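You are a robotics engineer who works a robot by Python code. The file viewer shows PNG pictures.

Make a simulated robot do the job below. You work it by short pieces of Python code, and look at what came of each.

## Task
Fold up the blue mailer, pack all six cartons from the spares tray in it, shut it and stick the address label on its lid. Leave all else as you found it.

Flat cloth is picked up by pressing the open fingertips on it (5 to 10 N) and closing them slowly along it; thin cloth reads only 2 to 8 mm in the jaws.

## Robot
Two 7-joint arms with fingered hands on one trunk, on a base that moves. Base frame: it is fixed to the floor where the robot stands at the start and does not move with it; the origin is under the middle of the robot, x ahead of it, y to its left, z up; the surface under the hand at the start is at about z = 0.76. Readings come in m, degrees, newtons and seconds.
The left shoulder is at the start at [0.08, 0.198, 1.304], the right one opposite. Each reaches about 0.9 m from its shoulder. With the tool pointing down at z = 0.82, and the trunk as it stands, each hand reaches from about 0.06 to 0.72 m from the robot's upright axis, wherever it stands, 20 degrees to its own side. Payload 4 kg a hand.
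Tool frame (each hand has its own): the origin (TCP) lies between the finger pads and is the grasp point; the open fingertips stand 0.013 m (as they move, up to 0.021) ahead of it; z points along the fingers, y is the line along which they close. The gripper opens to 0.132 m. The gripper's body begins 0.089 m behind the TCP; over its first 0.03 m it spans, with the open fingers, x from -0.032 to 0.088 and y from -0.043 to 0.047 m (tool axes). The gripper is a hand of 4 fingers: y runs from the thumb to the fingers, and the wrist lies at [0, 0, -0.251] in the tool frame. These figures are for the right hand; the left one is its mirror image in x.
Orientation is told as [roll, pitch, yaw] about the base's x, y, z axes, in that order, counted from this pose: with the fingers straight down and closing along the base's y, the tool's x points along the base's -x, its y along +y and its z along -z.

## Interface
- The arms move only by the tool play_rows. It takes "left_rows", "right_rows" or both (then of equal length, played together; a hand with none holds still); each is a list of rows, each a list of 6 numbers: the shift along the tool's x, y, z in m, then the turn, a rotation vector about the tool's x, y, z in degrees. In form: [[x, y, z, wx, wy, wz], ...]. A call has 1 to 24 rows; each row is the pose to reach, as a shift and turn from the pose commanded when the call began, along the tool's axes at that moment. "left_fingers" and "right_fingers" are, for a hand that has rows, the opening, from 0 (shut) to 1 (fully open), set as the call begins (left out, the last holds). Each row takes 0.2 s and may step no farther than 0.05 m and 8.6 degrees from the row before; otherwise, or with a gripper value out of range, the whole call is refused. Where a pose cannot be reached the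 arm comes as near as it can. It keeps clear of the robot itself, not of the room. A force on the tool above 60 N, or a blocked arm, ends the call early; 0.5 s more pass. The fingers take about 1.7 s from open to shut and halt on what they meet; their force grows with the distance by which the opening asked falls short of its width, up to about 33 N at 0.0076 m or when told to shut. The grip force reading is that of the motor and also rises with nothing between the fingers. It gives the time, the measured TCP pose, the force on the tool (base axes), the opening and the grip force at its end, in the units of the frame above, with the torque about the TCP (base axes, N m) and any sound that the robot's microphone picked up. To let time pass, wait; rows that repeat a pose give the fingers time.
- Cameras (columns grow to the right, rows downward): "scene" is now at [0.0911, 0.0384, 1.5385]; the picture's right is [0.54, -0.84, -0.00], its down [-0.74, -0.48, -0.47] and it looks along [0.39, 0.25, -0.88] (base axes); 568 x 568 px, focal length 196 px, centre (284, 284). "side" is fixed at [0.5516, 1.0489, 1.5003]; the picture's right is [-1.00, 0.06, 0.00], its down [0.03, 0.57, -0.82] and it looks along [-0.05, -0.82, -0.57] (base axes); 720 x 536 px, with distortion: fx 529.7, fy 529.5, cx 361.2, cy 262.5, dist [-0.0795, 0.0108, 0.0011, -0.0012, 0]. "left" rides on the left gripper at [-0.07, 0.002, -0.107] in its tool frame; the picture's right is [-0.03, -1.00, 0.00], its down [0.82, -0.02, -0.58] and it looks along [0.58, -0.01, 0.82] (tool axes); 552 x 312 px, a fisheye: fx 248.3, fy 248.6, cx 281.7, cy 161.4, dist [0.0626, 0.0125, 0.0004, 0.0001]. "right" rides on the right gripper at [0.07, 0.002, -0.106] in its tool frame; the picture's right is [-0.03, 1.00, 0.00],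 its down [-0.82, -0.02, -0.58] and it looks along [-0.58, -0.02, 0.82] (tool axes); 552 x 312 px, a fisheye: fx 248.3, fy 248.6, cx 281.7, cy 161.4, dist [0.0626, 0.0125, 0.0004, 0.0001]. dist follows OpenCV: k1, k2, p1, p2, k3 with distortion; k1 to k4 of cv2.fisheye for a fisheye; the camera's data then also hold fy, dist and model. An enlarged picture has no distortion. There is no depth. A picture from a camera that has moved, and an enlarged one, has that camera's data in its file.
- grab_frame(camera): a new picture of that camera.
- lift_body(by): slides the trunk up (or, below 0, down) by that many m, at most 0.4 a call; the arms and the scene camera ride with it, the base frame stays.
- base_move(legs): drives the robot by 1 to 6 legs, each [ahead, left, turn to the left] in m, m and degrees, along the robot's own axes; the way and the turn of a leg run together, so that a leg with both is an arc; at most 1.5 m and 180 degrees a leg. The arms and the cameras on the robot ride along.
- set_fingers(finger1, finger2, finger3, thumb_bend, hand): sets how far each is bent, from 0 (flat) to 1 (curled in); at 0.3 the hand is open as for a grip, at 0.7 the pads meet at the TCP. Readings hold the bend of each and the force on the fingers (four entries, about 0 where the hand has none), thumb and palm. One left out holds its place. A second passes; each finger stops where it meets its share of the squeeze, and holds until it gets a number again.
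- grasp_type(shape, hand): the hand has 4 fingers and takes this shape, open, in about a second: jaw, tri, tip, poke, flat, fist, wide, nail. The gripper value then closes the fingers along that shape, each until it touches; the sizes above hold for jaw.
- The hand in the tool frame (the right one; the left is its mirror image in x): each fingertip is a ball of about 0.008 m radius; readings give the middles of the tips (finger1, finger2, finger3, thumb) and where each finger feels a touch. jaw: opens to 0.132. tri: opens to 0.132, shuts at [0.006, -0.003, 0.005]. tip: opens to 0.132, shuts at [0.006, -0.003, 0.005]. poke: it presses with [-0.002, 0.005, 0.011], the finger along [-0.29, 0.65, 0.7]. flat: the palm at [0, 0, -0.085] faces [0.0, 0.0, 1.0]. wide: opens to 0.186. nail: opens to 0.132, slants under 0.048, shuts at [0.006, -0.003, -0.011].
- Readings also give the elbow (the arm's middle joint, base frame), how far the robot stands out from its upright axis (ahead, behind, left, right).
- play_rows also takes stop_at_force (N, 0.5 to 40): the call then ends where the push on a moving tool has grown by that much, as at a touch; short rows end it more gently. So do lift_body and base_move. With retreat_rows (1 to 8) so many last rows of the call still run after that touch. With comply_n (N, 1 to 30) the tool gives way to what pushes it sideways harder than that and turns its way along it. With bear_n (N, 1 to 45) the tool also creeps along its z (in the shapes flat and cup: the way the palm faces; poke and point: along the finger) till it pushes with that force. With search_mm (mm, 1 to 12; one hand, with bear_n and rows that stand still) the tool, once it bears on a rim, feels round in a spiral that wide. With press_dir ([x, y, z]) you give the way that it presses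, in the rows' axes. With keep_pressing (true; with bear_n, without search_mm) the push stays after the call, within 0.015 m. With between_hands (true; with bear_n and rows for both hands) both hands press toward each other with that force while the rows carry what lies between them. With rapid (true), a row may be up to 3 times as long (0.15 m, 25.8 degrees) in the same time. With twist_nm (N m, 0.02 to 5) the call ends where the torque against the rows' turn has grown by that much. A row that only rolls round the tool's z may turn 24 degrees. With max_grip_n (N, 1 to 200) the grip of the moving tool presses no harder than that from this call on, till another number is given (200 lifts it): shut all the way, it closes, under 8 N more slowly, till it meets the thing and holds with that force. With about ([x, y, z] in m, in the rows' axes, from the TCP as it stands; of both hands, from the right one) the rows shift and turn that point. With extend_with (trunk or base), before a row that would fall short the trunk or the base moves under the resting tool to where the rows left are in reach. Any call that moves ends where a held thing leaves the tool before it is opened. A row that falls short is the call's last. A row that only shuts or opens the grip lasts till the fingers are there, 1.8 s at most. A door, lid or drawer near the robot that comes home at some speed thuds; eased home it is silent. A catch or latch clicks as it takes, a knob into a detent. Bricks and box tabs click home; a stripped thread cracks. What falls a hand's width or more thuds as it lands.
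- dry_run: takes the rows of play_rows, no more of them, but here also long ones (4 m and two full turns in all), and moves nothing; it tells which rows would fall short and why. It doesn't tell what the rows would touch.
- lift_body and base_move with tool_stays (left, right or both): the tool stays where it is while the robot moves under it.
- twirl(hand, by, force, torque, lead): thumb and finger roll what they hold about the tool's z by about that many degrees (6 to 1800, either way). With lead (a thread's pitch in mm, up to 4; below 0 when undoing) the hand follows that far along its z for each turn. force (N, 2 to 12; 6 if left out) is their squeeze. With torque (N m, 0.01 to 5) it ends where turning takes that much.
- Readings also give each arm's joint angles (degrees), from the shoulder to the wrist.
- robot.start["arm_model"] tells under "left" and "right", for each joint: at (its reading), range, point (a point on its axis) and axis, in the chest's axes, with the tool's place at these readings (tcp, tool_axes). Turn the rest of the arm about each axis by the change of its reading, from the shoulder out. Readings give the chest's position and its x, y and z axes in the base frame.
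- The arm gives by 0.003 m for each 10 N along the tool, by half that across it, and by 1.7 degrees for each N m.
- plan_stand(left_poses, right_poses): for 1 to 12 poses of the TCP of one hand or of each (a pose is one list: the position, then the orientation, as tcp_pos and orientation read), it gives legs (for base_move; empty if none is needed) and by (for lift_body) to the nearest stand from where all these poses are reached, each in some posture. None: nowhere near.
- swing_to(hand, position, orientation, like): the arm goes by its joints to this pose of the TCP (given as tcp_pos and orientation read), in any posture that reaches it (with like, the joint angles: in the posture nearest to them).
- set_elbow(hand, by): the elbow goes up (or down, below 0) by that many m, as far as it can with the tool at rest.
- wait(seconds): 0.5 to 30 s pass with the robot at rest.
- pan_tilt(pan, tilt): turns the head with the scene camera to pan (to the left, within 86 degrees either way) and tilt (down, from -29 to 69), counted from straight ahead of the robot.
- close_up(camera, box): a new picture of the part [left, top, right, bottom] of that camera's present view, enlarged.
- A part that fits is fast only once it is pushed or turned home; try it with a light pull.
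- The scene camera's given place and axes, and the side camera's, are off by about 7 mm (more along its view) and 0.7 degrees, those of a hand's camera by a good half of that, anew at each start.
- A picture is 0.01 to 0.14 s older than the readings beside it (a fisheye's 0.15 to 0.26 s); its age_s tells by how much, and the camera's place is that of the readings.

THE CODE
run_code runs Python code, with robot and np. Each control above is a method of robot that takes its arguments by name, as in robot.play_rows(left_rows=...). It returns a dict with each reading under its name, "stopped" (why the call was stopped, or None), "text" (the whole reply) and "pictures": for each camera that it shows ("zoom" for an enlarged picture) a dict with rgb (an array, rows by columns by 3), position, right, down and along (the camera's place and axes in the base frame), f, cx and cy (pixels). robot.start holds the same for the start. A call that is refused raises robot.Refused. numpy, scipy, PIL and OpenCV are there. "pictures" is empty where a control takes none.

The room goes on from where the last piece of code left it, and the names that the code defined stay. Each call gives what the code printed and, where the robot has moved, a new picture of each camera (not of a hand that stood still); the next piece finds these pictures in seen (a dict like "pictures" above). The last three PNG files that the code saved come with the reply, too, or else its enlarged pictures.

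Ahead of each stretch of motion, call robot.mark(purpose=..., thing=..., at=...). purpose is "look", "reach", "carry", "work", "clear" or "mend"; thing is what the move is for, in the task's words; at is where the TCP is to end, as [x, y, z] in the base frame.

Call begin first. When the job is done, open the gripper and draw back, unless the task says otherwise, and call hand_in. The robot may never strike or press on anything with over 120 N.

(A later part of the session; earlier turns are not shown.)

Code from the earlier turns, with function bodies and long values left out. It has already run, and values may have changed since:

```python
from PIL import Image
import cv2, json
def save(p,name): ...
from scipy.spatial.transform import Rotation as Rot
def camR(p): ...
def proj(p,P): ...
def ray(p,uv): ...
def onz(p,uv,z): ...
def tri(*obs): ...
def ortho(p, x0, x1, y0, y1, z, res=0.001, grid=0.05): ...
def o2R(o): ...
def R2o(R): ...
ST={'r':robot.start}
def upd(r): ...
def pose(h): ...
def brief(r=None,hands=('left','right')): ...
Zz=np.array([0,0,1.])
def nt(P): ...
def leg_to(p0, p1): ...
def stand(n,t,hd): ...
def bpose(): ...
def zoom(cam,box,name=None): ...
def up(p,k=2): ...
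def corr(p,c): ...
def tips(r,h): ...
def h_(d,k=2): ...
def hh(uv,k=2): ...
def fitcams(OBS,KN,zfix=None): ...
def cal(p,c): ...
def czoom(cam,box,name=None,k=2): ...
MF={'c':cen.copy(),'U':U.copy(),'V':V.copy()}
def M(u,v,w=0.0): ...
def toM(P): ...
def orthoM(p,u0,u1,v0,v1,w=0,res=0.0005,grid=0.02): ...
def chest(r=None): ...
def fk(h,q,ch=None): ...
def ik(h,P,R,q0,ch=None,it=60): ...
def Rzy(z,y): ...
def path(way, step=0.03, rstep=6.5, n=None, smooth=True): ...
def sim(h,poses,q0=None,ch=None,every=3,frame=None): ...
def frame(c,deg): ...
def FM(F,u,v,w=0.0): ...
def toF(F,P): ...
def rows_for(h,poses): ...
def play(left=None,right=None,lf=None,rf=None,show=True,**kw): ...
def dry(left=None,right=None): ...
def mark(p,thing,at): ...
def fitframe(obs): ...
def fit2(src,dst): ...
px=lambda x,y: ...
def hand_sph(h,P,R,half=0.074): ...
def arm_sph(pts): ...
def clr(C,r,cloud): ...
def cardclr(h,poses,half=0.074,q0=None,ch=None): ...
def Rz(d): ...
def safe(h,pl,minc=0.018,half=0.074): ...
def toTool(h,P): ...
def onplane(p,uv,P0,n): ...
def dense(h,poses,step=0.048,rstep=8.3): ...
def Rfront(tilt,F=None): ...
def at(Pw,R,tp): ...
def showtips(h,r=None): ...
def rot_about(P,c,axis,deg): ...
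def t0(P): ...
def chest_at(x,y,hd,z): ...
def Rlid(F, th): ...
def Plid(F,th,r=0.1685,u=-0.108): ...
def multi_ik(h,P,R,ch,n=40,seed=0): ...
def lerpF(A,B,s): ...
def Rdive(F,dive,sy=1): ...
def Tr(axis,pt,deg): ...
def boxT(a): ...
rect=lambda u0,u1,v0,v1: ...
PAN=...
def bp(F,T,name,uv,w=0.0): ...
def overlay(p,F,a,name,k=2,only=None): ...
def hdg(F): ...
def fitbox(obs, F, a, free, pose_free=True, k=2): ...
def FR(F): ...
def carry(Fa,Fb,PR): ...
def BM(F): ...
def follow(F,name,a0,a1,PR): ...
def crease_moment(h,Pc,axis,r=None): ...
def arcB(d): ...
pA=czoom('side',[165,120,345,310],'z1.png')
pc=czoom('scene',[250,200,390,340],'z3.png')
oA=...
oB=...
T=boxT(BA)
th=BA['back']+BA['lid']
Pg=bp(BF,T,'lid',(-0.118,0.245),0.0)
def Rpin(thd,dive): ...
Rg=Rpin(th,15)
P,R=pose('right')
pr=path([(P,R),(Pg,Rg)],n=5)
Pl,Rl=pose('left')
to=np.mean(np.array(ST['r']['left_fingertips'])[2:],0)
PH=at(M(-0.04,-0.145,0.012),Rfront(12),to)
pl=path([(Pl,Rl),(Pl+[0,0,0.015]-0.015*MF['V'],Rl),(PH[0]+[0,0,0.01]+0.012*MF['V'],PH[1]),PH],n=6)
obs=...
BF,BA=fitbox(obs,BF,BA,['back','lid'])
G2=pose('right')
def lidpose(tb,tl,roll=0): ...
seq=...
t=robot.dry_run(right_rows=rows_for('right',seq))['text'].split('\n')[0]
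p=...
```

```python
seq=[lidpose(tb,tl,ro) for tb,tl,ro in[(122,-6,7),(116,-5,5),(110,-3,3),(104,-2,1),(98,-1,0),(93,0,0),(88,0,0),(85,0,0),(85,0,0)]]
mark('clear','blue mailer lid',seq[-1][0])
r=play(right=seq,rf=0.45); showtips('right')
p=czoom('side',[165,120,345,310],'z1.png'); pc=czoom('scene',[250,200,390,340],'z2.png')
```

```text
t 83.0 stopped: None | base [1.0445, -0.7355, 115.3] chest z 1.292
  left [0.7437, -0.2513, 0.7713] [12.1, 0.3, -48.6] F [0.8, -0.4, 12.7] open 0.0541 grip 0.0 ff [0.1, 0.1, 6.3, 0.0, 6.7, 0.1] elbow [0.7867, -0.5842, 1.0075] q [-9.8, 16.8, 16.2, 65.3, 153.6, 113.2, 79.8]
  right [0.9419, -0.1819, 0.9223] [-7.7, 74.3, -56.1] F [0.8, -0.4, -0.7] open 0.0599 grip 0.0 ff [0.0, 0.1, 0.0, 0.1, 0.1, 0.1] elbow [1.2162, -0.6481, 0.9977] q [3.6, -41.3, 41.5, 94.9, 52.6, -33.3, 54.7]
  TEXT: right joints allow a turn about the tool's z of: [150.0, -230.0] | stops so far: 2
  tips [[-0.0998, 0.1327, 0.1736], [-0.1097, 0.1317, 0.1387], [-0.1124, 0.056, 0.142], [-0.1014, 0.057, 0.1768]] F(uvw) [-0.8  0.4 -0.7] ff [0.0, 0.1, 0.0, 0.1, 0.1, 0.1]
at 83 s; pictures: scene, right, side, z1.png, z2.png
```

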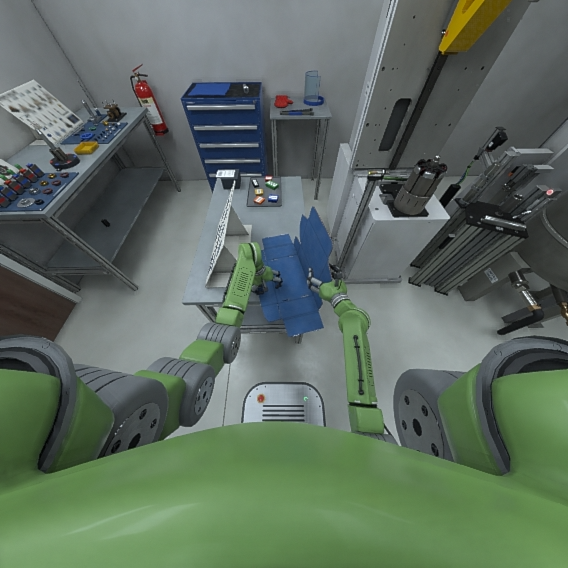

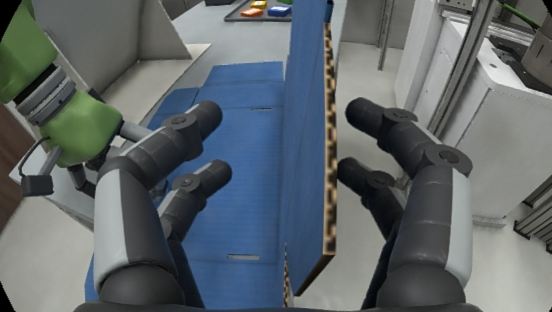

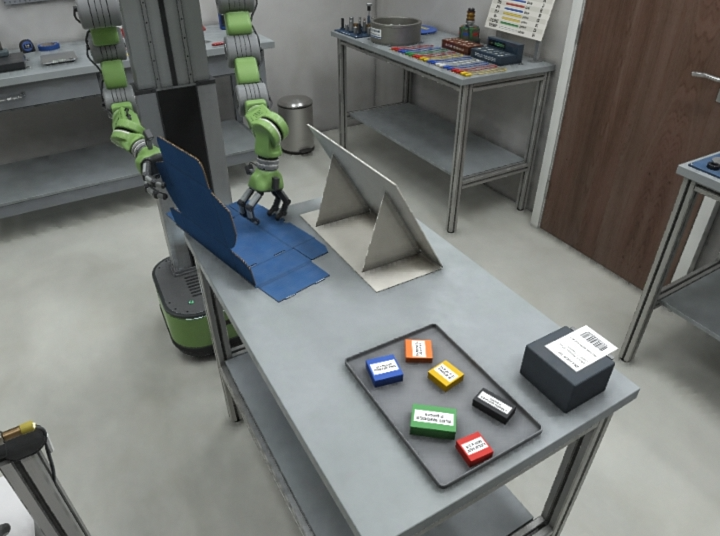

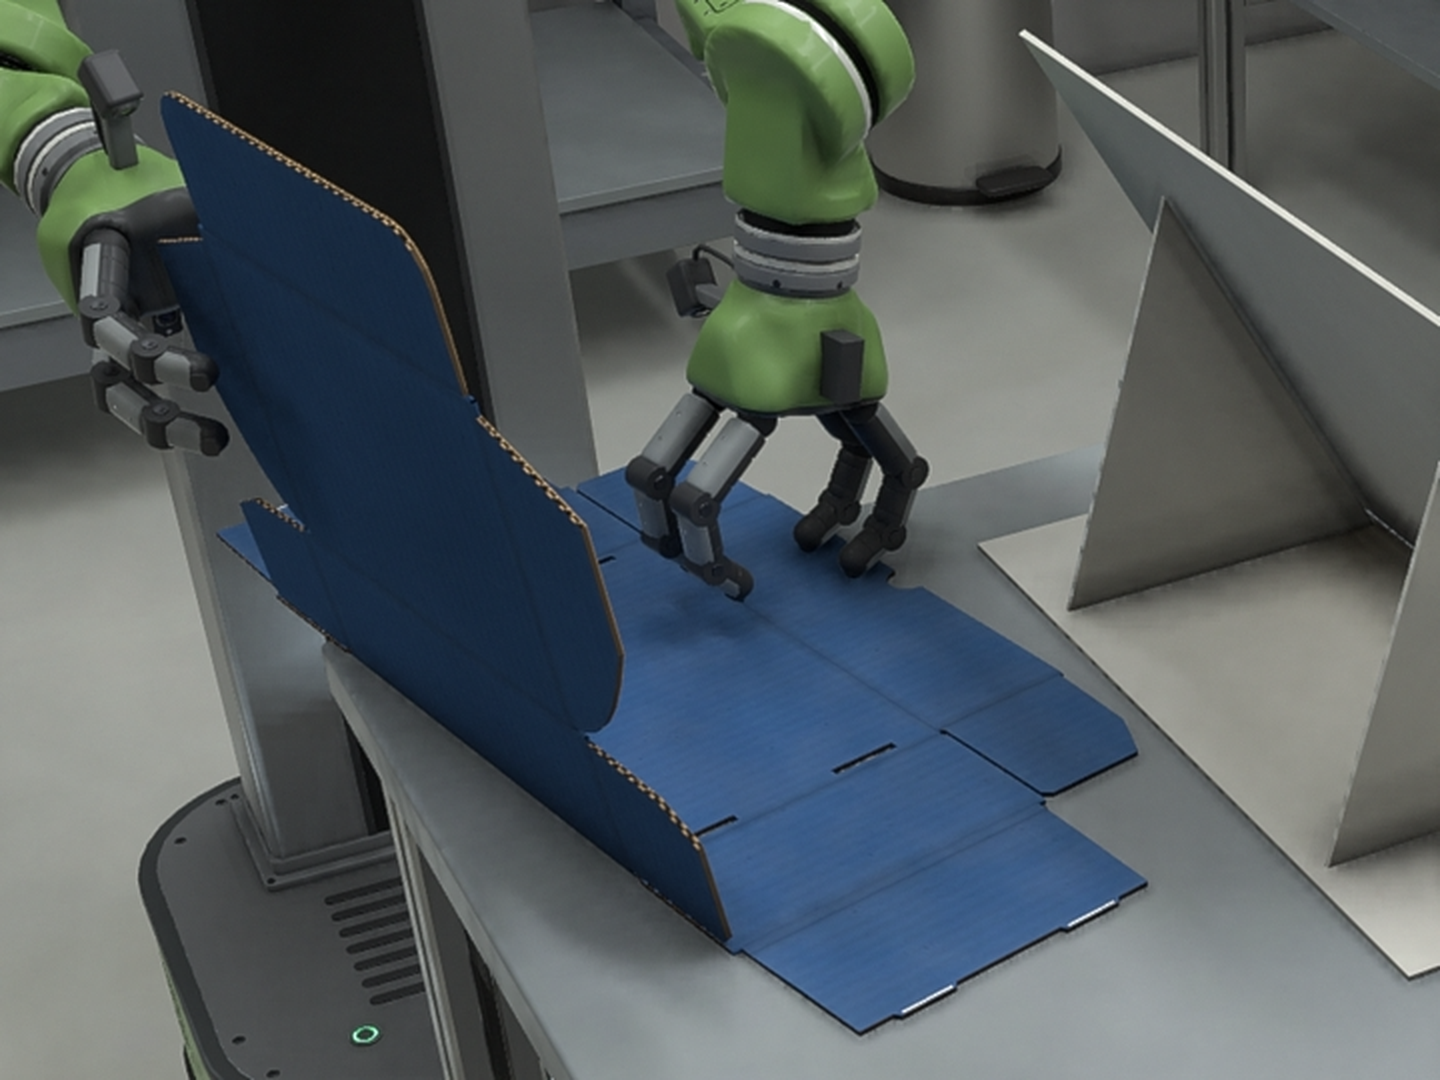

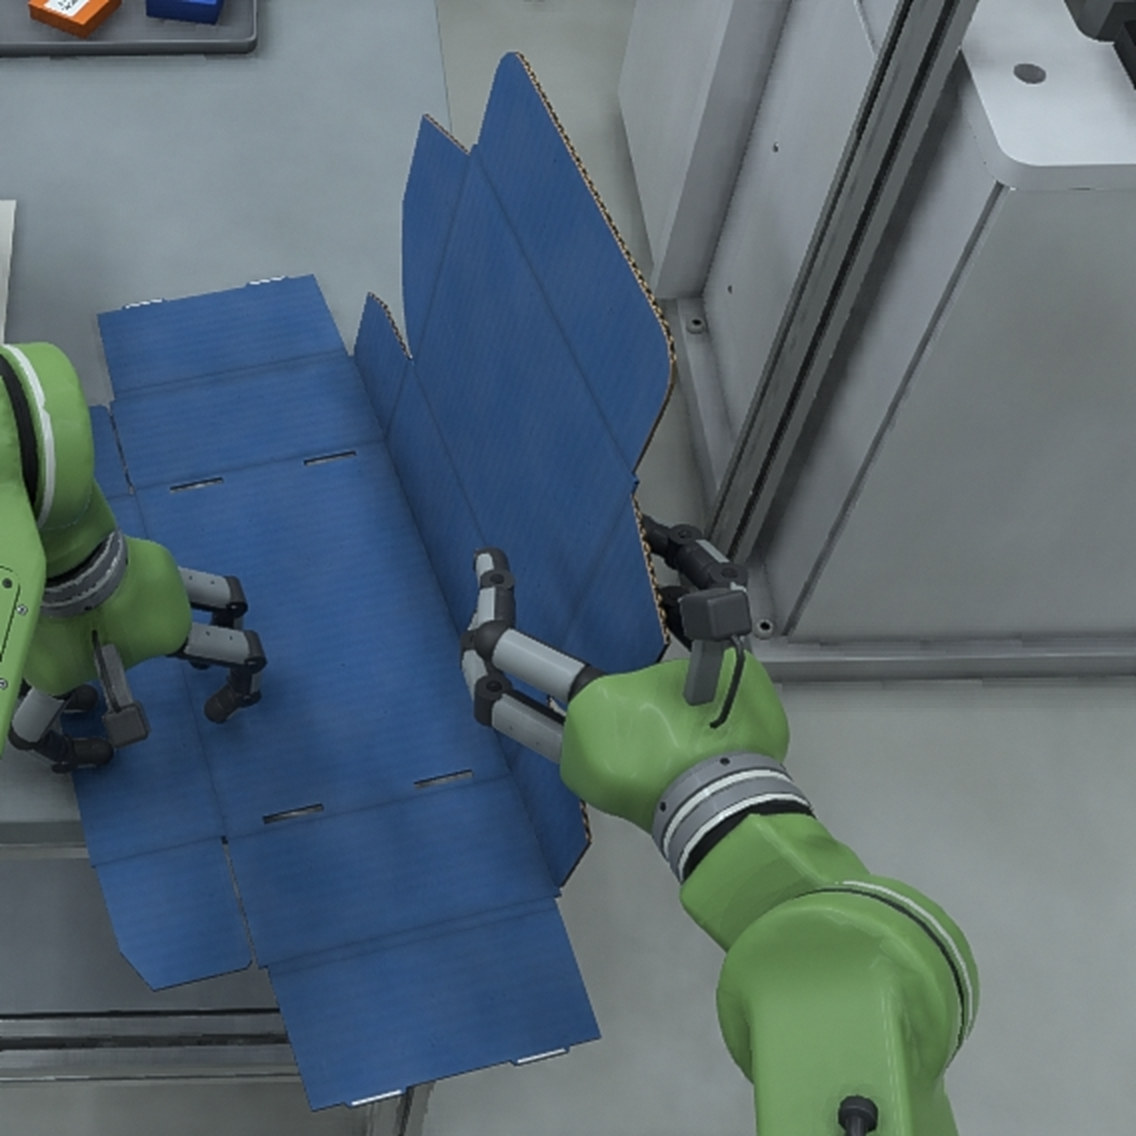

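```python
obs=[(p,(864,758),'base',(.1192,-.0431),0),(p,(862,1031),'CL',(.2806,.0757),0),(p,(1146,883),'CL',(.2806,-.0757),0),(p,(217,535),'CR',(-.2806,.0757),0),(p,(1063,674),'front',(.123,-.157),0),
(p,(696,838),'eBL',(.2,.139)),(p,(587,735),'back',(.123,.157)),(p,(472,399),'lid',(.115,.317)),(p,(583,523),'dL',(.181,.287)),(p,(622,655),'dL',(.181,.228)),(p,(241,502),'eBR',(-.2,.139)),
(pc,(293,813),'base',(-.1192,-.0431),0),(pc,(443,779),'base',(-.1192,.0431),0),(pc,(196,486),'base',(.1192,-.0431),0),(pc,(330,458),'base',(.1192,.0431),0),(pc,(312,1109),'CR',(-.2806,-.0757),0),(pc,(600,1037),'CR',(-.2806,.0757),0),(pc,(425,115),'dL',(.181,.287)),(pc,(636,482),'lid',(-.115,.317)),(pc,(370,293),'eBL',(.2,.139)),(pc,(588,838),'eBR',(-.2,.139))]
HM=-0.0014
_fb=fitbox
for hw in(-0.0014,0.0,0.001):
    HW=hw; oo=[o if len(o)>4 else o+(HM,) for o in obs]; G,b=fitbox(oo,BF,BA,['back','lid'])
```

```text
centre(M0) [-0.1817  0.0257] hdg 129.6 {'back': np.float64(81.8), 'lid': np.float64(1.1)} res mm [0.7 1.3 1.1 1.1 1.1 5.  1.4 1.2 1.9 0.7 1.1 0.8 0.8 1.3 1.1 1.  0.9 0.8
 1.  0.3 3.1]
centre(M0) [-0.1816  0.0255] hdg 129.6 {'back': np.float64(82.8), 'lid': np.float64(0.1)} res mm [0.8 1.2 1.2 1.2 1.2 3.9 0.4 0.8 0.8 1.7 1.4 0.7 0.7 1.2 1.  0.9 0.8 2.1
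 1.  1.3 2.7]
centre(M0) [-0.1816  0.0254] hdg 129.6 {'back': np.float64(83.5), 'lid': np.float64(-0.7)} res mm [0.9 1.1 1.3 1.3 1.3 3.2 0.8 1.3 0.6 2.5 2.1 0.6 0.6 1.1 0.9 0.9 0.6 3.1
 1.6 2.2 2.5]
at 83 s; pictures: none, as the robot has not moved
```

```python
HW=0.0
def fitbox(obs,F,a,free,pose_free=True,k=2): return _fb([o if len(o)>4 else o+(HM,) for o in obs],F,a,free,pose_free,k)
def overlay(p,F,a,name,k=2,only=None):
    im=np.ascontiguousarray(np.array(up(p,k))); T=boxT(a)
    for n,poly in PAN.items():
        if only and n not in only: continue
        pts=np.array([bp(F,T,n,np.array(A)*(1-s)+np.array(B)*s,HM) for A,B in zip(poly,poly[1:]+poly[:1]) for s in np.linspace(0,1,6)[:-1]])
        if ((pts-p['position'])@p['along']).min()<0.01: continue
        uv=(proj(p,pts)+.5)*k-.5
        cv2.polylines(im,[np.round(uv*8).astype(np.int32)],True,(255,230,0),1,cv2.LINE_AA,3)
    Image.fromarray(im).save(name)
BF,BA=fitbox(obs,BF,BA,['back','lid']); MF.update(BF)
from matplotlib.path import Path as MPath
```

```text
centre(M0) [-0.1816  0.0255] hdg 129.6 {'back': np.float64(82.8), 'lid': np.float64(0.1)} res mm [0.8 1.2 1.2 1.2 1.2 3.9 0.4 0.8 0.8 1.7 1.4 0.7 0.7 1.2 1.  0.9 0.8 2.1
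 1.  1.3 2.7]
Traceback (most recent call last):
  File "code55", line 14, in <module>
    from matplotlib.path import Path as MPath
ModuleNotFoundError: No module named 'matplotlib'
at 83 s; pictures: none, as the robot has not moved
```

```python
_PC={}
for n,poly in PAN.items():
    a=np.array(poly); c=(a*1e4).astype(np.float32); pts=[]
    for u in np.arange(a[:,0].min(),a[:,0].max(),0.008):
        for v in np.arange(a[:,1].min(),a[:,1].max(),0.008):
            if cv2.pointPolygonTest(c,(float(u*1e4),float(v*1e4)),False)>=0: pts.append((u,v))
    for A,B in zip(poly,poly[1:]+poly[:1]):
        m=max(2,int(np.hypot(A[0]-B[0],A[1]-B[1])/0.004)); pts+=[tuple(np.array(A)*(1-s)+np.array(B)*s) for s in np.linspace(0,1,m)]
    _PC[n]=np.c_[np.array(pts),np.full(len(pts),HM),np.ones(len(pts))]
def cloud(F,a,names=None):
    T=boxT(a); return {n:F['c']+(_PC[n]@T[n].T)[:,:3]@BM(F).T for n in (names or PAN)}
def hand_sph(h,P,R,half=0.074,nail=False):
    sx=1 if h=='right' else -1; S=[]
    if nail: J=[(half,-.009),(half+.0165,-.021),(.056+.5*(half-.024),-.046),(.034,-.087)]
    else: J=[(half,.005),(.02+.75*(half-.008),-.013),(.037+.38*(half-.008),-.040),(.034,-.087)]
    for x in(-.018,.018):
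        for sy in(-1,1):
            for (a,b),r0,r1 in zip(zip(J[:-1],J[1:]),(.008,.009,.010),(.009,.010,.010)):
                for s in(0,.33,.66): S.append((x,sy*(a[0]+(b[0]-a[0])*s),a[1]+(b[1]-a[1])*s,r0+(r1-r0)*s))
            S+=[(x*.8,sy*.028,-.105,.02),(x*.7,sy*.022,-.125,.02)]
    S+=[(0,0,-.108,.022),(sx*.077,0,-.115,.016),(sx*.05,0,-.12,.008),(-sx*.043,0,-.10,.011),(-sx*.043,0,-.118,.011),(0,0,-.16,.034),(0,0,-.19,.037),(0,0,-.22,.045),(0,0,-.255,.056)]
    S=np.array(S); return P+S[:,:3]@R.T,S[:,3]
def boxclr(h,poses,half,nail=False,a=None,skip=(),q0=None,F=None):
    cl=cloud(F or BF,a or BA); o=sim(h,poses,every=0,q0=q0); out=[]
    for i,((P,R),x) in enumerate(zip(poses,o)):
        hf=half[i] if np.ndim(half) else half
        C,r=hand_sph(h,P,R,hf,nail); C2,r2=arm_sph(x[2]); C=np.r_[C,C2]; r=np.r_[r,r2]
        d={n:clr(C,r,c) for n,c in cl.items() if n not in skip}; n=min(d,key=d.get); out.append('%s%d'%(n,1000*d[n]))
    print(' '.join(out),'| q',np.round(o[-1][0]).astype(int),'err %.3f'%max(x[1] for x in o)); return o
def armgap(PRl,PRr,hl=.03,hr=.008,nl=True,nr=False,ql=None,qr=None):
    S=[]
    for h,PR,hf,nn,q in(('left',PRl,hl,nl,ql),('right',PRr,hr,nr,qr)):
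        q,e=ik(h,*PR,q if q is not None else ST['r'][h+'_joint angles']); C,r=hand_sph(h,*PR,hf,nn); C2,r2=arm_sph(fk(h,q)[2]); S.append((np.r_[C,C2],np.r_[r,r2]))
    return (np.linalg.norm(S[0][0][:,None]-S[1][0][None],axis=2)-S[0][1][:,None]-S[1][1][None]).min()
P,R=pose('right'); Rhd=Rdive(MF,70,1)
PHr=at(M(0.03,0.022,0.012),Rhd,[-0.018,0,0.005]); print(Rhd[:,0]@BM(MF),toM(PHr[0]))
way=[(P,R),(M(-0.215,0.092,0.17),Rdive(MF,20)),(M(-0.21,0.03,0.15),Rdive(MF,35)),(M(-0.07,0.018,0.09),Rdive(MF,60)),PHr]
pr=dense('right',path(way,step=0.035)); print(len(pr))
boxclr('right',pr,[.038]*4+[.03,.025,.02,.015]+[.008]*20); print([round(armgap(pose('left'),x),3) for x in pr[::2]]); dry(right=pr)
```

```text
[ 9.39692621e-01 -3.10904513e-17  3.42020143e-01] [0.04520437 0.022      0.02285483]
14
dR26 dR25 dR24 dR20 dR31 dR42 dR37 dR35 dR34 lid32 lid30 lid28 base23 base5 | q [-15  26  34  23  21 -75 112] err 0.000
[np.float64(0.181), np.float64(0.206), np.float64(0.16), np.float64(0.11), np.float64(0.066), np.float64(0.032), np.float64(0.019)]
right hand would fall short: row 1, 2, 3, 4, 5, 6 (row 1: the arm would meet the robot's body; short by 0.022 m and 1.0 degrees; another posture of the arm reaches the last pose; with extend_with the robot looks for a place from which the rows are in reach)
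right fingertips at the last pose, as now bent (base frame): [[0.801, -0.069, 0.787], [0.822, -0.095, 0.774], [0.764, -0.143, 0.775], [0.742, -0.117, 0.787]]
at 83 s; pictures: scene, side
```

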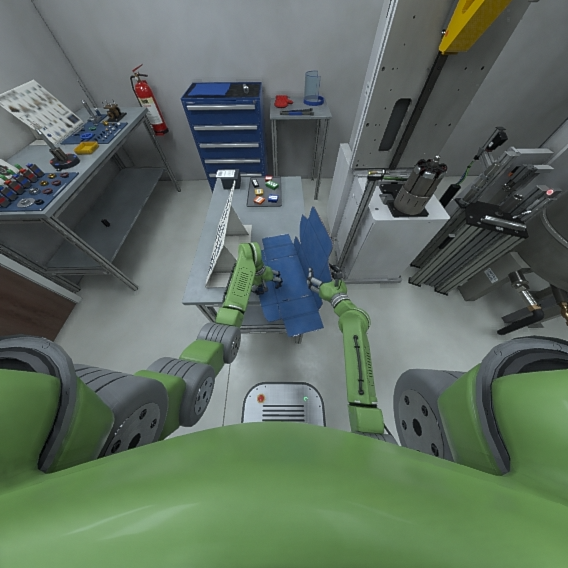

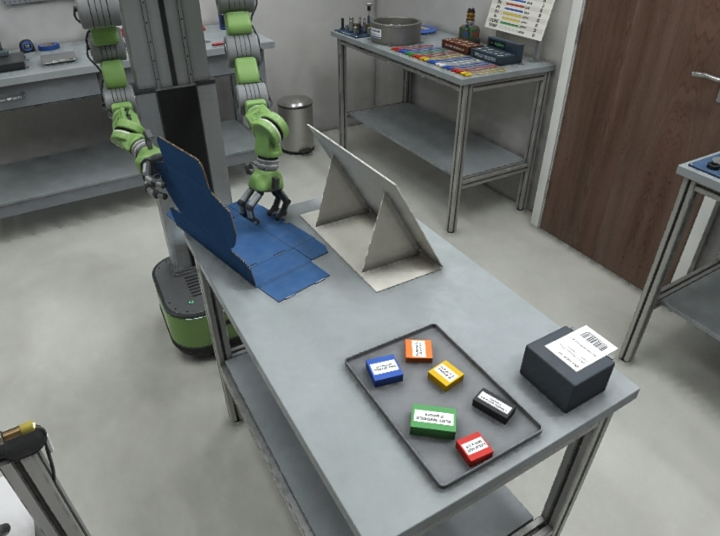

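```python
mark('reach','blue mailer floor',PHr[0])
r=upd(robot.set_elbow(hand='right',by=-0.04)); brief()
P,R=pose('right')
way=[(P,R),(M(-0.165,0.094,0.145),Rdive(MF,28)),(M(-0.205,0.088,0.12),Rdive(MF,42)),(M(-0.205,0.035,0.115),Rdive(MF,47)),(M(-0.08,0.02,0.08),Rdive(MF,62)),PHr]
pr=dense('right',path(way,step=0.03)); print(len(pr))
boxclr('right',pr,[.038]*4+[.03,.025,.02,.015]+[.008]*20)
Pl,Rl=pose('left'); to=np.array([0,-0.035,-0.007]); Rk=Rfront(24)
K0=at(M(-0.128,-0.174,-0.015),Rk,to)
pl=path([(Pl,Rl),(Pl+[0,0,0.015]-0.01*MF['U'],Rl),at(M(-0.115,-0.17,0.022),Rk,to),at(M(-0.128,-0.174,0.008),Rk,to),K0],n=len(pr))
boxclr('left',pl,0.035,True); cardclr('left',pl,0.05)
print([round(armgap(a,b,.035),3) for a,b in list(zip(pl,pr))[::2]]); dry(pl,pr)
def hookF(th,r=0.0615,n=0.0112,tilt=24,u=-0.128):
    a=np.radians(th); return at(M(u,-0.0815-r*np.cos(a)-n*np.sin(a),r*np.sin(a)-n*np.cos(a)),Rfront(tilt),to)
fold=[hookF(t) for t in np.linspace(0,131,14)]
o=sim('left',pl+fold,every=4,frame=t0); print([round(armgap(a,PHr,.035,ql=x[0],qr=[-15,26,34,23,21,-75,112]),3) for a,x in zip(fold,o[len(pl):])])
```

```text
t 84.1 stopped: None | base [1.0445, -0.7355, 115.3] chest z 1.292
  left [0.7437, -0.2512, 0.7714] [12.2, 0.0, -48.7] F [1.2, -2.0, 12.7] open 0.054 grip 0.1 ff [0.0, 0.0, 6.1, 0.1, 6.6, 0.1] elbow [0.7859, -0.5866, 1.0135] q [-9.8, 16.8, 16.2, 65.2, 153.7, 113.3, 79.8]
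  right [0.9421, -0.1817, 0.922] [-7.7, 74.3, -56.1] F [-0.9, -0.4, -0.1] open 0.0597 grip 0.0 ff [0.0, 0.0, 0.0, 0.0, 0.1, 0.0] elbow [1.2162, -0.6481, 0.9977] q [3.7, -41.2, 41.5, 94.8, 52.6, -33.4, 54.7]
15
dR21 dR21 dR22 dR21 dR13 dR30 dR29 dR32 dR30 dR29 lid29 lid28 back26 base19 base5 | q [-15  26  34  23  21 -75 112] err 0.000
front11 front17 front18 front19 front19 front19 front19 front19 front20 front20 front19 front14 front11 front9 front9 | q [ -3  11 -12 103 164 116  72] err 0.003
hand [48, 51, 48, 45, 45, 46, 49, 53, 59, 65, 72, 79, 80, 82, 84]
arm  [62, 65, 62, 60, 59, 60, 63, 67, 73, 79, 86, 93, 95, 96, 98]
q end [ -3.  11. -12. 103. 164. 116.  72.] err 0.003
[np.float64(0.153), np.float64(0.165), np.float64(0.149), np.float64(0.096), np.float64(0.065), np.float64(0.062), np.float64(0.087), np.float64(0.123)]
left hand would fall short: row 14, 15 (row 14: joint 5 at its end (1 is at the shoulder); short by 0.004 m and 0.0 degrees; another posture of the arm reaches the last pose; with extend_with the robot looks for a place from which the rows are in reach)
left fingertips at the last pose, as now bent (base frame): [[0.806, -0.34, 0.771], [0.784, -0.312, 0.769], [0.734, -0.353, 0.741], [0.757, -0.381, 0.742]]
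right fingertips at the last pose, as now bent (base frame): [[0.801, -0.069, 0.787], [0.822, -0.095, 0.775], [0.764, -0.144, 0.775], [0.742, -0.118, 0.787]]
0 q [-10  16  17  66 153 115  79] err 0.000 tcp [-0.252 -0.061  0.017] wrist [-0.267 -0.112  0.263] elbow [-0.571 -0.158  0.248]
4 q [ -8   8  20  74 155 119  76] err 0.000 tcp [-0.28  -0.063  0.027] wrist [-0.3   -0.132  0.268] elbow [-0.603 -0.168  0.233]
8 q [ -4  -1  22  84 160 120  72] err 0.000 tcp [-0.319 -0.072  0.03 ] wrist [-0.345 -0.164  0.262] elbow [-0.648 -0.18   0.218]
12 q [ -3  -4  19  88 164 117  72] err 0.000 tcp [-0.342 -0.074  0.011] wrist [-0.37  -0.173  0.241] elbow [-0.675 -0.182  0.208]
14 q [ -3  11 -12 103 164 116  72] err 0.003 tcp [-0.342 -0.074 -0.007] wrist [-0.369 -0.171  0.225] elbow [-0.675 -0.182  0.196]
15 q [ -8  13 -12 102 164 114  77] err 0.004 tcp [-0.334 -0.044 -0.003] wrist [-0.36  -0.141  0.229] elbow [-0.664 -0.176  0.198]
16 q [ -7  12 -12 103 164 116  77] err 0.000 tcp [-0.334 -0.045  0.008] wrist [-0.362 -0.144  0.237] elbow [-0.665 -0.176  0.198]
20 q [ -9  13  -9 107 159 125  76] err 0.000 tcp [-0.33  -0.031  0.048] wrist [-0.358 -0.13   0.278] elbow [-0.652 -0.172  0.201]
24 q [-14  17  -8 106 157 126  80] err 0.000 tcp [-0.32   0.005  0.069] wrist [-0.348 -0.094  0.299] elbow [-0.633 -0.16   0.207]
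28 q [-19  20  -9 100 159 120  88] err 0.000 tcp [-0.309  0.046  0.062] wrist [-0.336 -0.053  0.291] elbow [-0.619 -0.145  0.214]
[np.float64(0.105), np.float64(0.101), np.float64(0.098), np.float64(0.094), np.float64(0.091), np.float64(0.087), np.float64(0.082), np.float64(0.076), np.float64(0.07), np.float64(0.065), np.float64(0.06), np.float64(0.054), np.float64(0.048), np.float64(0.041)]
at 84 s; pictures: scene, side
```

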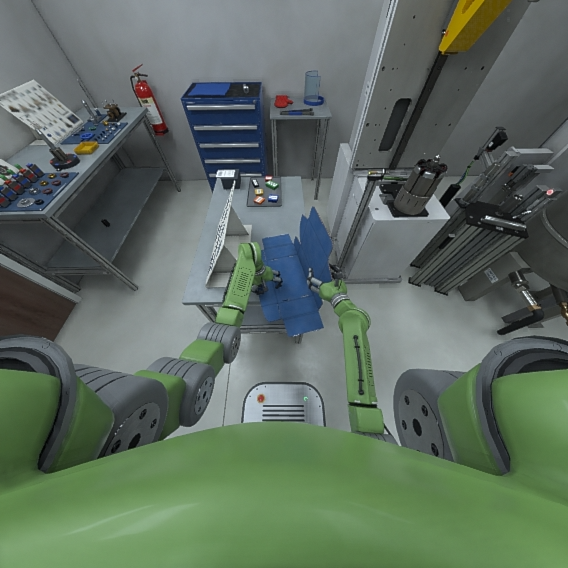

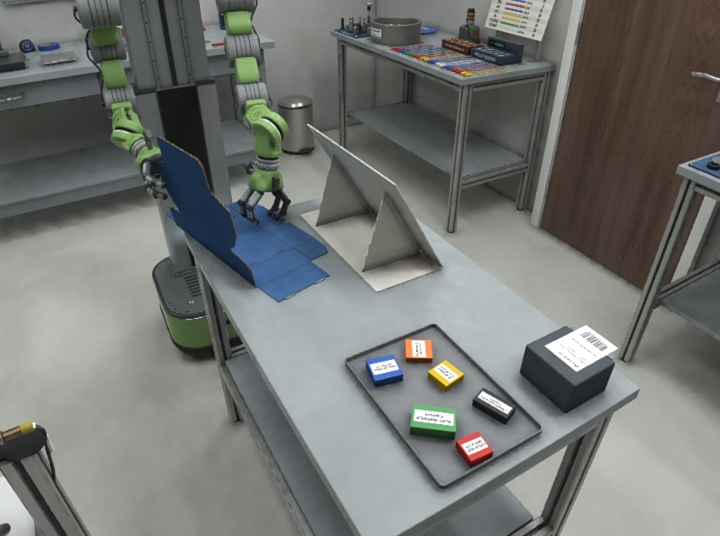

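```python
Rk=Rfront(20); K0=at(M(-0.129,-0.174,-0.0125),Rk,to)
pl=path([(Pl,Rl),(Pl+[0,0,0.015]-0.01*MF['U'],Rl),at(M(-0.115,-0.17,0.022),Rk,to),at(M(-0.129,-0.174,0.008),Rk,to),K0],n=len(pr))
t=robot.dry_run(left_rows=rows_for('left',pl),right_rows=rows_for('right',pr))['text'].split('\n')[0]; print(t)
if t.startswith('every'):
    r=play(left=pl[:5],right=pr[:5])
    if not r['stopped']:
        r=play(left=pl[5:],right=pr[5:],rf=0.0,max_grip_n=10)
    if not r['stopped']:
        P,R=pose('right'); r=play(right=[(P,R)]*5,bear_n=20,keep_pressing=True,press_dir=[float(x) for x in R.T@(-Zz)])
    showtips('left'); showtips('right')
    p=czoom('side',[165,120,345,310]); overlay(p,BF,BA,'z1.png'); p2=czoom('left',[130,0,430,300],'z2.png')
```

```text
every row is in reach
t 86.8 stopped: None | base [1.0445, -0.7355, 115.3] chest z 1.2975
  left [0.7557, -0.283, 0.7823] [15.5, -0.1, -49.0] F [-0.1, -0.2, 0.3] open 0.055 grip 0.0 ff [0.0, 0.0, 0.0, 0.0, 0.0, 0.0] elbow [0.7904, -0.6215, 0.9947] q [-8.7, 11.2, 12.8, 78.7, 154.3, 118.3, 76.8]
  right [0.9816, -0.2772, 0.8775] [-0.3, 45.7, -50.4] F [0.4, -0.5, 0.8] open 0.0597 grip 0.1 ff [0.0, 0.1, 0.1, 0.1, 0.0, 0.0] elbow [1.2477, -0.6829, 1.0406] q [-3.8, -58.3, 53.5, 104.4, 27.0, -64.2, 94.4]
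  TEXT: left joints allow a turn about the tool's z of: [250.0, -90.0] | right joints allow a turn about the tool's z of: [80.0, -270.0] | stops so far: 2
t 89.3 stopped: None | base [1.0445, -0.7354, 115.3] chest z 1.2945
  left [0.772, -0.3438, 0.7559] [19.8, -0.2, -50.3] F [0.0, 0.3, -0.3] open 0.055 grip 0.0 ff [0.1, 0.0, 0.1, 0.0, 0.0, 0.1] elbow [0.812, -0.6911, 0.9704] q [-5.7, -1.9, 13.3, 90.0, 160.2, 115.5, 74.3]
  right [0.7809, -0.1066, 0.7917] [0.2, 19.7, -50.2] F [-0.4, -0.2, 0.1] open 0.0 grip 5.2 ff [0.1, 0.1, 0.0, 0.0, 0.0, 0.0] elbow [1.0347, -0.4021, 1.0844] q [-15.6, 25.2, 32.0, 29.8, 21.8, -79.2, 113.8]
  TEXT: left joints allow a turn about the tool's z of: [240.0, -90.0] | right joints allow a turn about the tool's z of: [60.0, -280.0] | stops so far: 2
t 90.6 stopped: None | base [1.0446, -0.7355, 115.3] chest z 1.2942
  left [0.7732, -0.3433, 0.755] [19.8, -0.1, -50.3] F [0.1, -0.5, 0.9] open 0.055 grip 0.1 ff [0.0, 0.1, 0.1, 0.0, 0.1, 0.0] elbow [0.8114, -0.6866, 0.9696] q [-5.7, -1.5, 13.1, 89.5, 160.5, 115.1, 74.5]
  right [0.7825, -0.106, 0.7831] [0.3, 20.1, -50.3] F [2.8, -3.1, 19.0] open 0.0 grip 9.7 ff [0.1, 0.0, 0.1, 0.0, 0.0, 0.1] elbow [1.0357, -0.3987, 1.0837] q [-15.5, 27.7, 28.8, 28.2, 20.9, -76.2, 112.5]
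  TEXT: right joints allow a turn about the tool's z of: [60.0, -280.0] | stops so far: 2
  tips [[-0.1471, -0.1084, 0.0096], [-0.1116, -0.1078, 0.0085], [-0.1109, -0.1744, -0.0142], [-0.1479, -0.1736, -0.0138]] F(uvw) [-0.4 -0.2  0.9] ff [0.0, 0.1, 0.1, 0.0, 0.1, 0.0]
  tips [[0.0661, 0.0264, 0.022], [0.0317, 0.0236, 0.0096], [0.0319, 0.0129, 0.0092], [0.0665, 0.0161, 0.0213]] F(uvw) [-4.2  0.2 19. ] ff [0.1, 0.0, 0.1, 0.0, 0.0, 0.1]
at 91 s; pictures: scene, right, left, side, z1.png, z2.png
```

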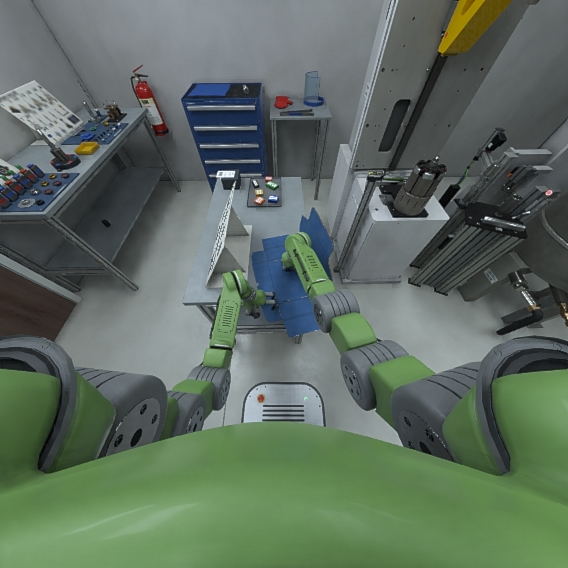

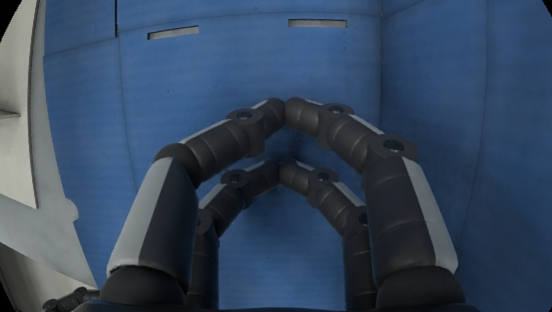

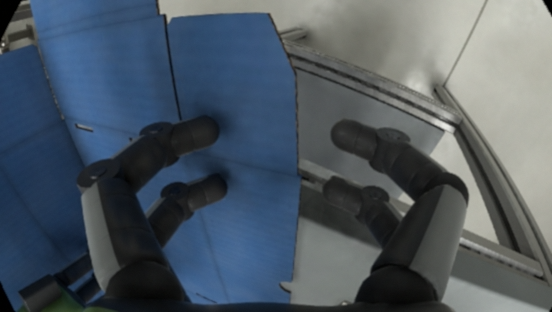

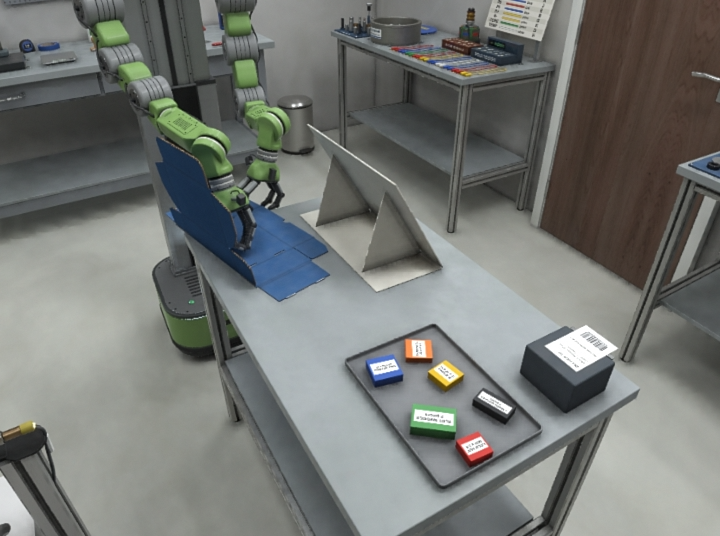

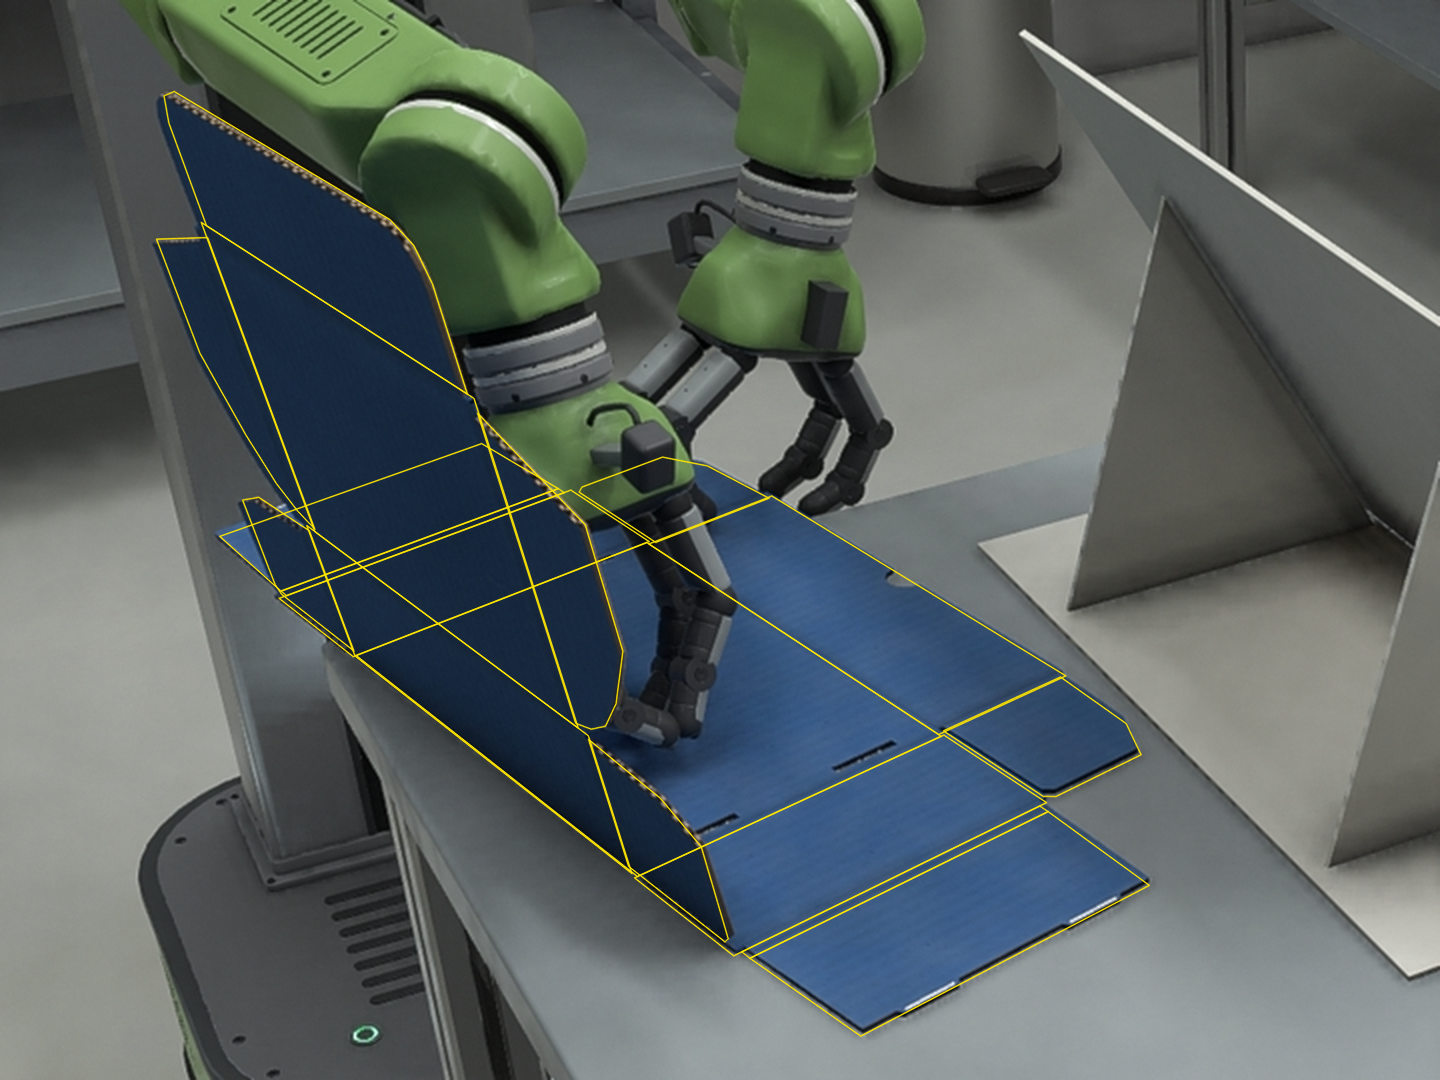

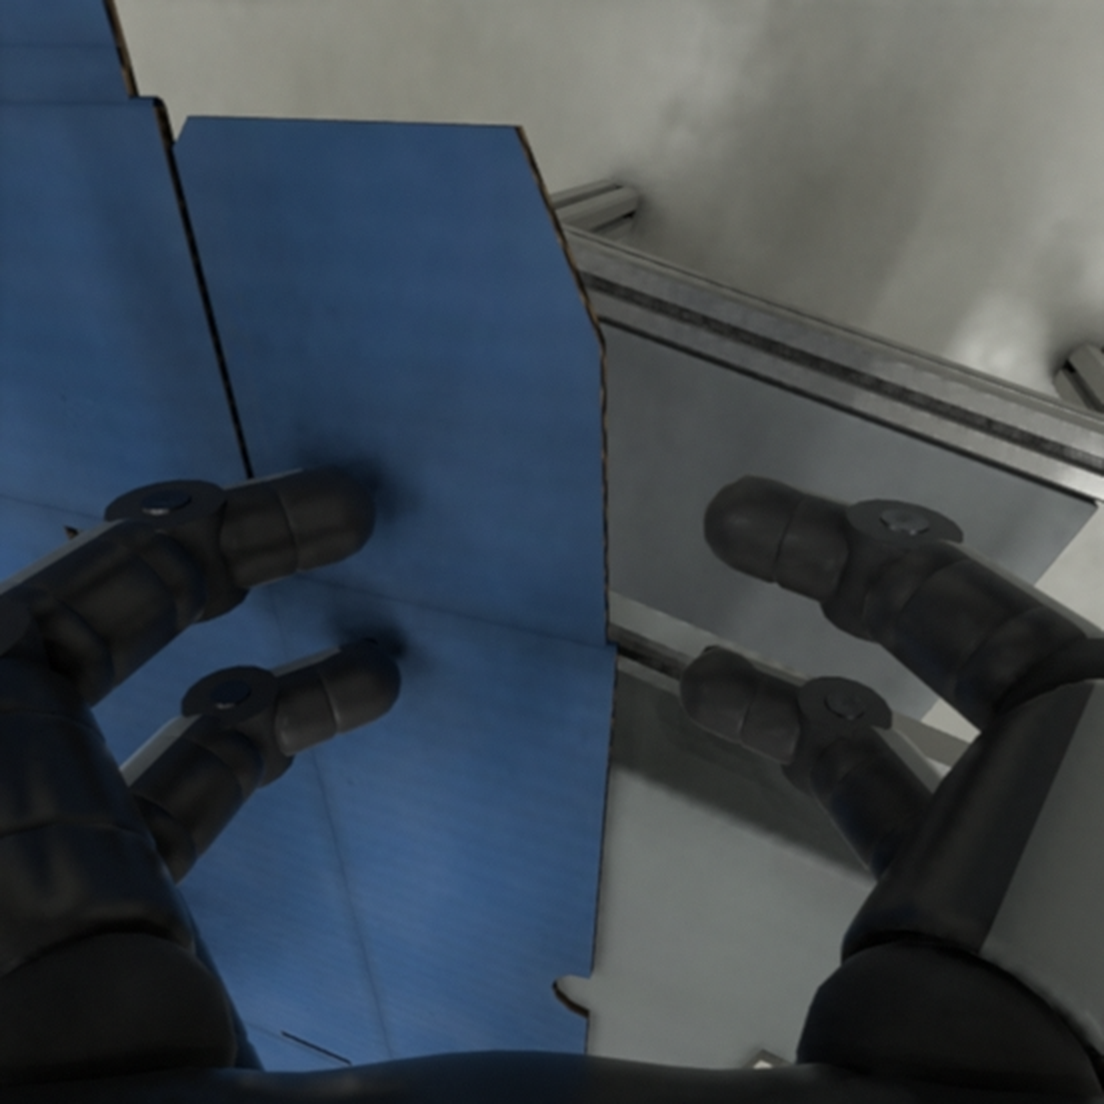

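```python
to=np.array([0,-0.0353,-0.0072])
def hookF(th,r=0.0615,n=0.0112,tilt=20,u=-0.129):
    a=np.radians(th); return at(M(u,-0.0815-r*np.cos(a)-n*np.sin(a),r*np.sin(a)-n*np.cos(a)),Rfront(tilt),to)
fold=[at(M(-0.129,-0.160,-0.0122),Rfront(20),to),at(M(-0.129,-0.147,-0.012),Rfront(20),to)]+[hookF(t,u=-0.129+0.012*min(1,max(0,(t-15)/40))) for t in[3,10,20,31,42,53,64,75,86,97,107,116,124,130,134,134]]
t=robot.dry_run(left_rows=rows_for('left',fold))['text'].split('\n')[0]; print(t)
mark('work','blue mailer front wall',fold[-1][0])
if t.startswith('every'):
    r=play(left=fold); showtips('left'); showtips('right')
    p=czoom('side',[165,120,345,310]); overlay(p,BF,dict(BA,front=132),'z1.png')
```

```text
every row is in reach
t 94.4 stopped: None | base [1.0445, -0.7355, 115.3] chest z 1.2954
  left [0.8622, -0.2538, 0.825] [20.1, 0.3, -50.5] F [-3.3, -3.9, 1.0] open 0.0544 grip 0.1 ff [0.0, 0.0, 3.5, 0.1, 2.6, 0.0] elbow [0.8197, -0.6097, 0.995] q [-20.8, 11.1, 15.4, 82.4, 155.8, 119.2, 88.2]
  right [0.7816, -0.1034, 0.783] [0.3, 20.3, -50.0] F [2.2, 0.3, 19.2] open 0.0 grip 9.9 ff [0.1, 22.9, 0.1, 0.0, 0.1, 0.0] elbow [1.0334, -0.4006, 1.0827] q [-15.5, 27.9, 28.6, 28.1, 20.6, -75.8, 112.4]
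  TEXT: left joints allow a turn about the tool's z of: [200.0, -70.0] | stops so far: 2
  tips [[-0.1351, 0.017, 0.0797], [-0.0996, 0.0179, 0.0788], [-0.0986, -0.0487, 0.0558], [-0.1356, -0.048, 0.0559]] F(uvw) [-0.9 -5.   1. ] ff [0.0, 0.0, 3.5, 0.1, 2.6, 0.0]
  touch [None, None, [0.0224, -0.0316, 0.0025], [-0.0158, -0.0321, 0.0017]]
  tips [[0.0687, 0.0273, 0.0219], [0.0351, 0.0247, 0.0099], [0.0345, 0.0139, 0.009], [0.0691, 0.0169, 0.0213]] F(uvw) [-1.2  1.9 19.2] ff [0.1, 22.9, 0.1, 0.0, 0.1, 0.0]
  touch [None, [-0.0211, -0.0002, 0.0077], None, None]
at 94 s; pictures: scene, left, side, z1.png
```

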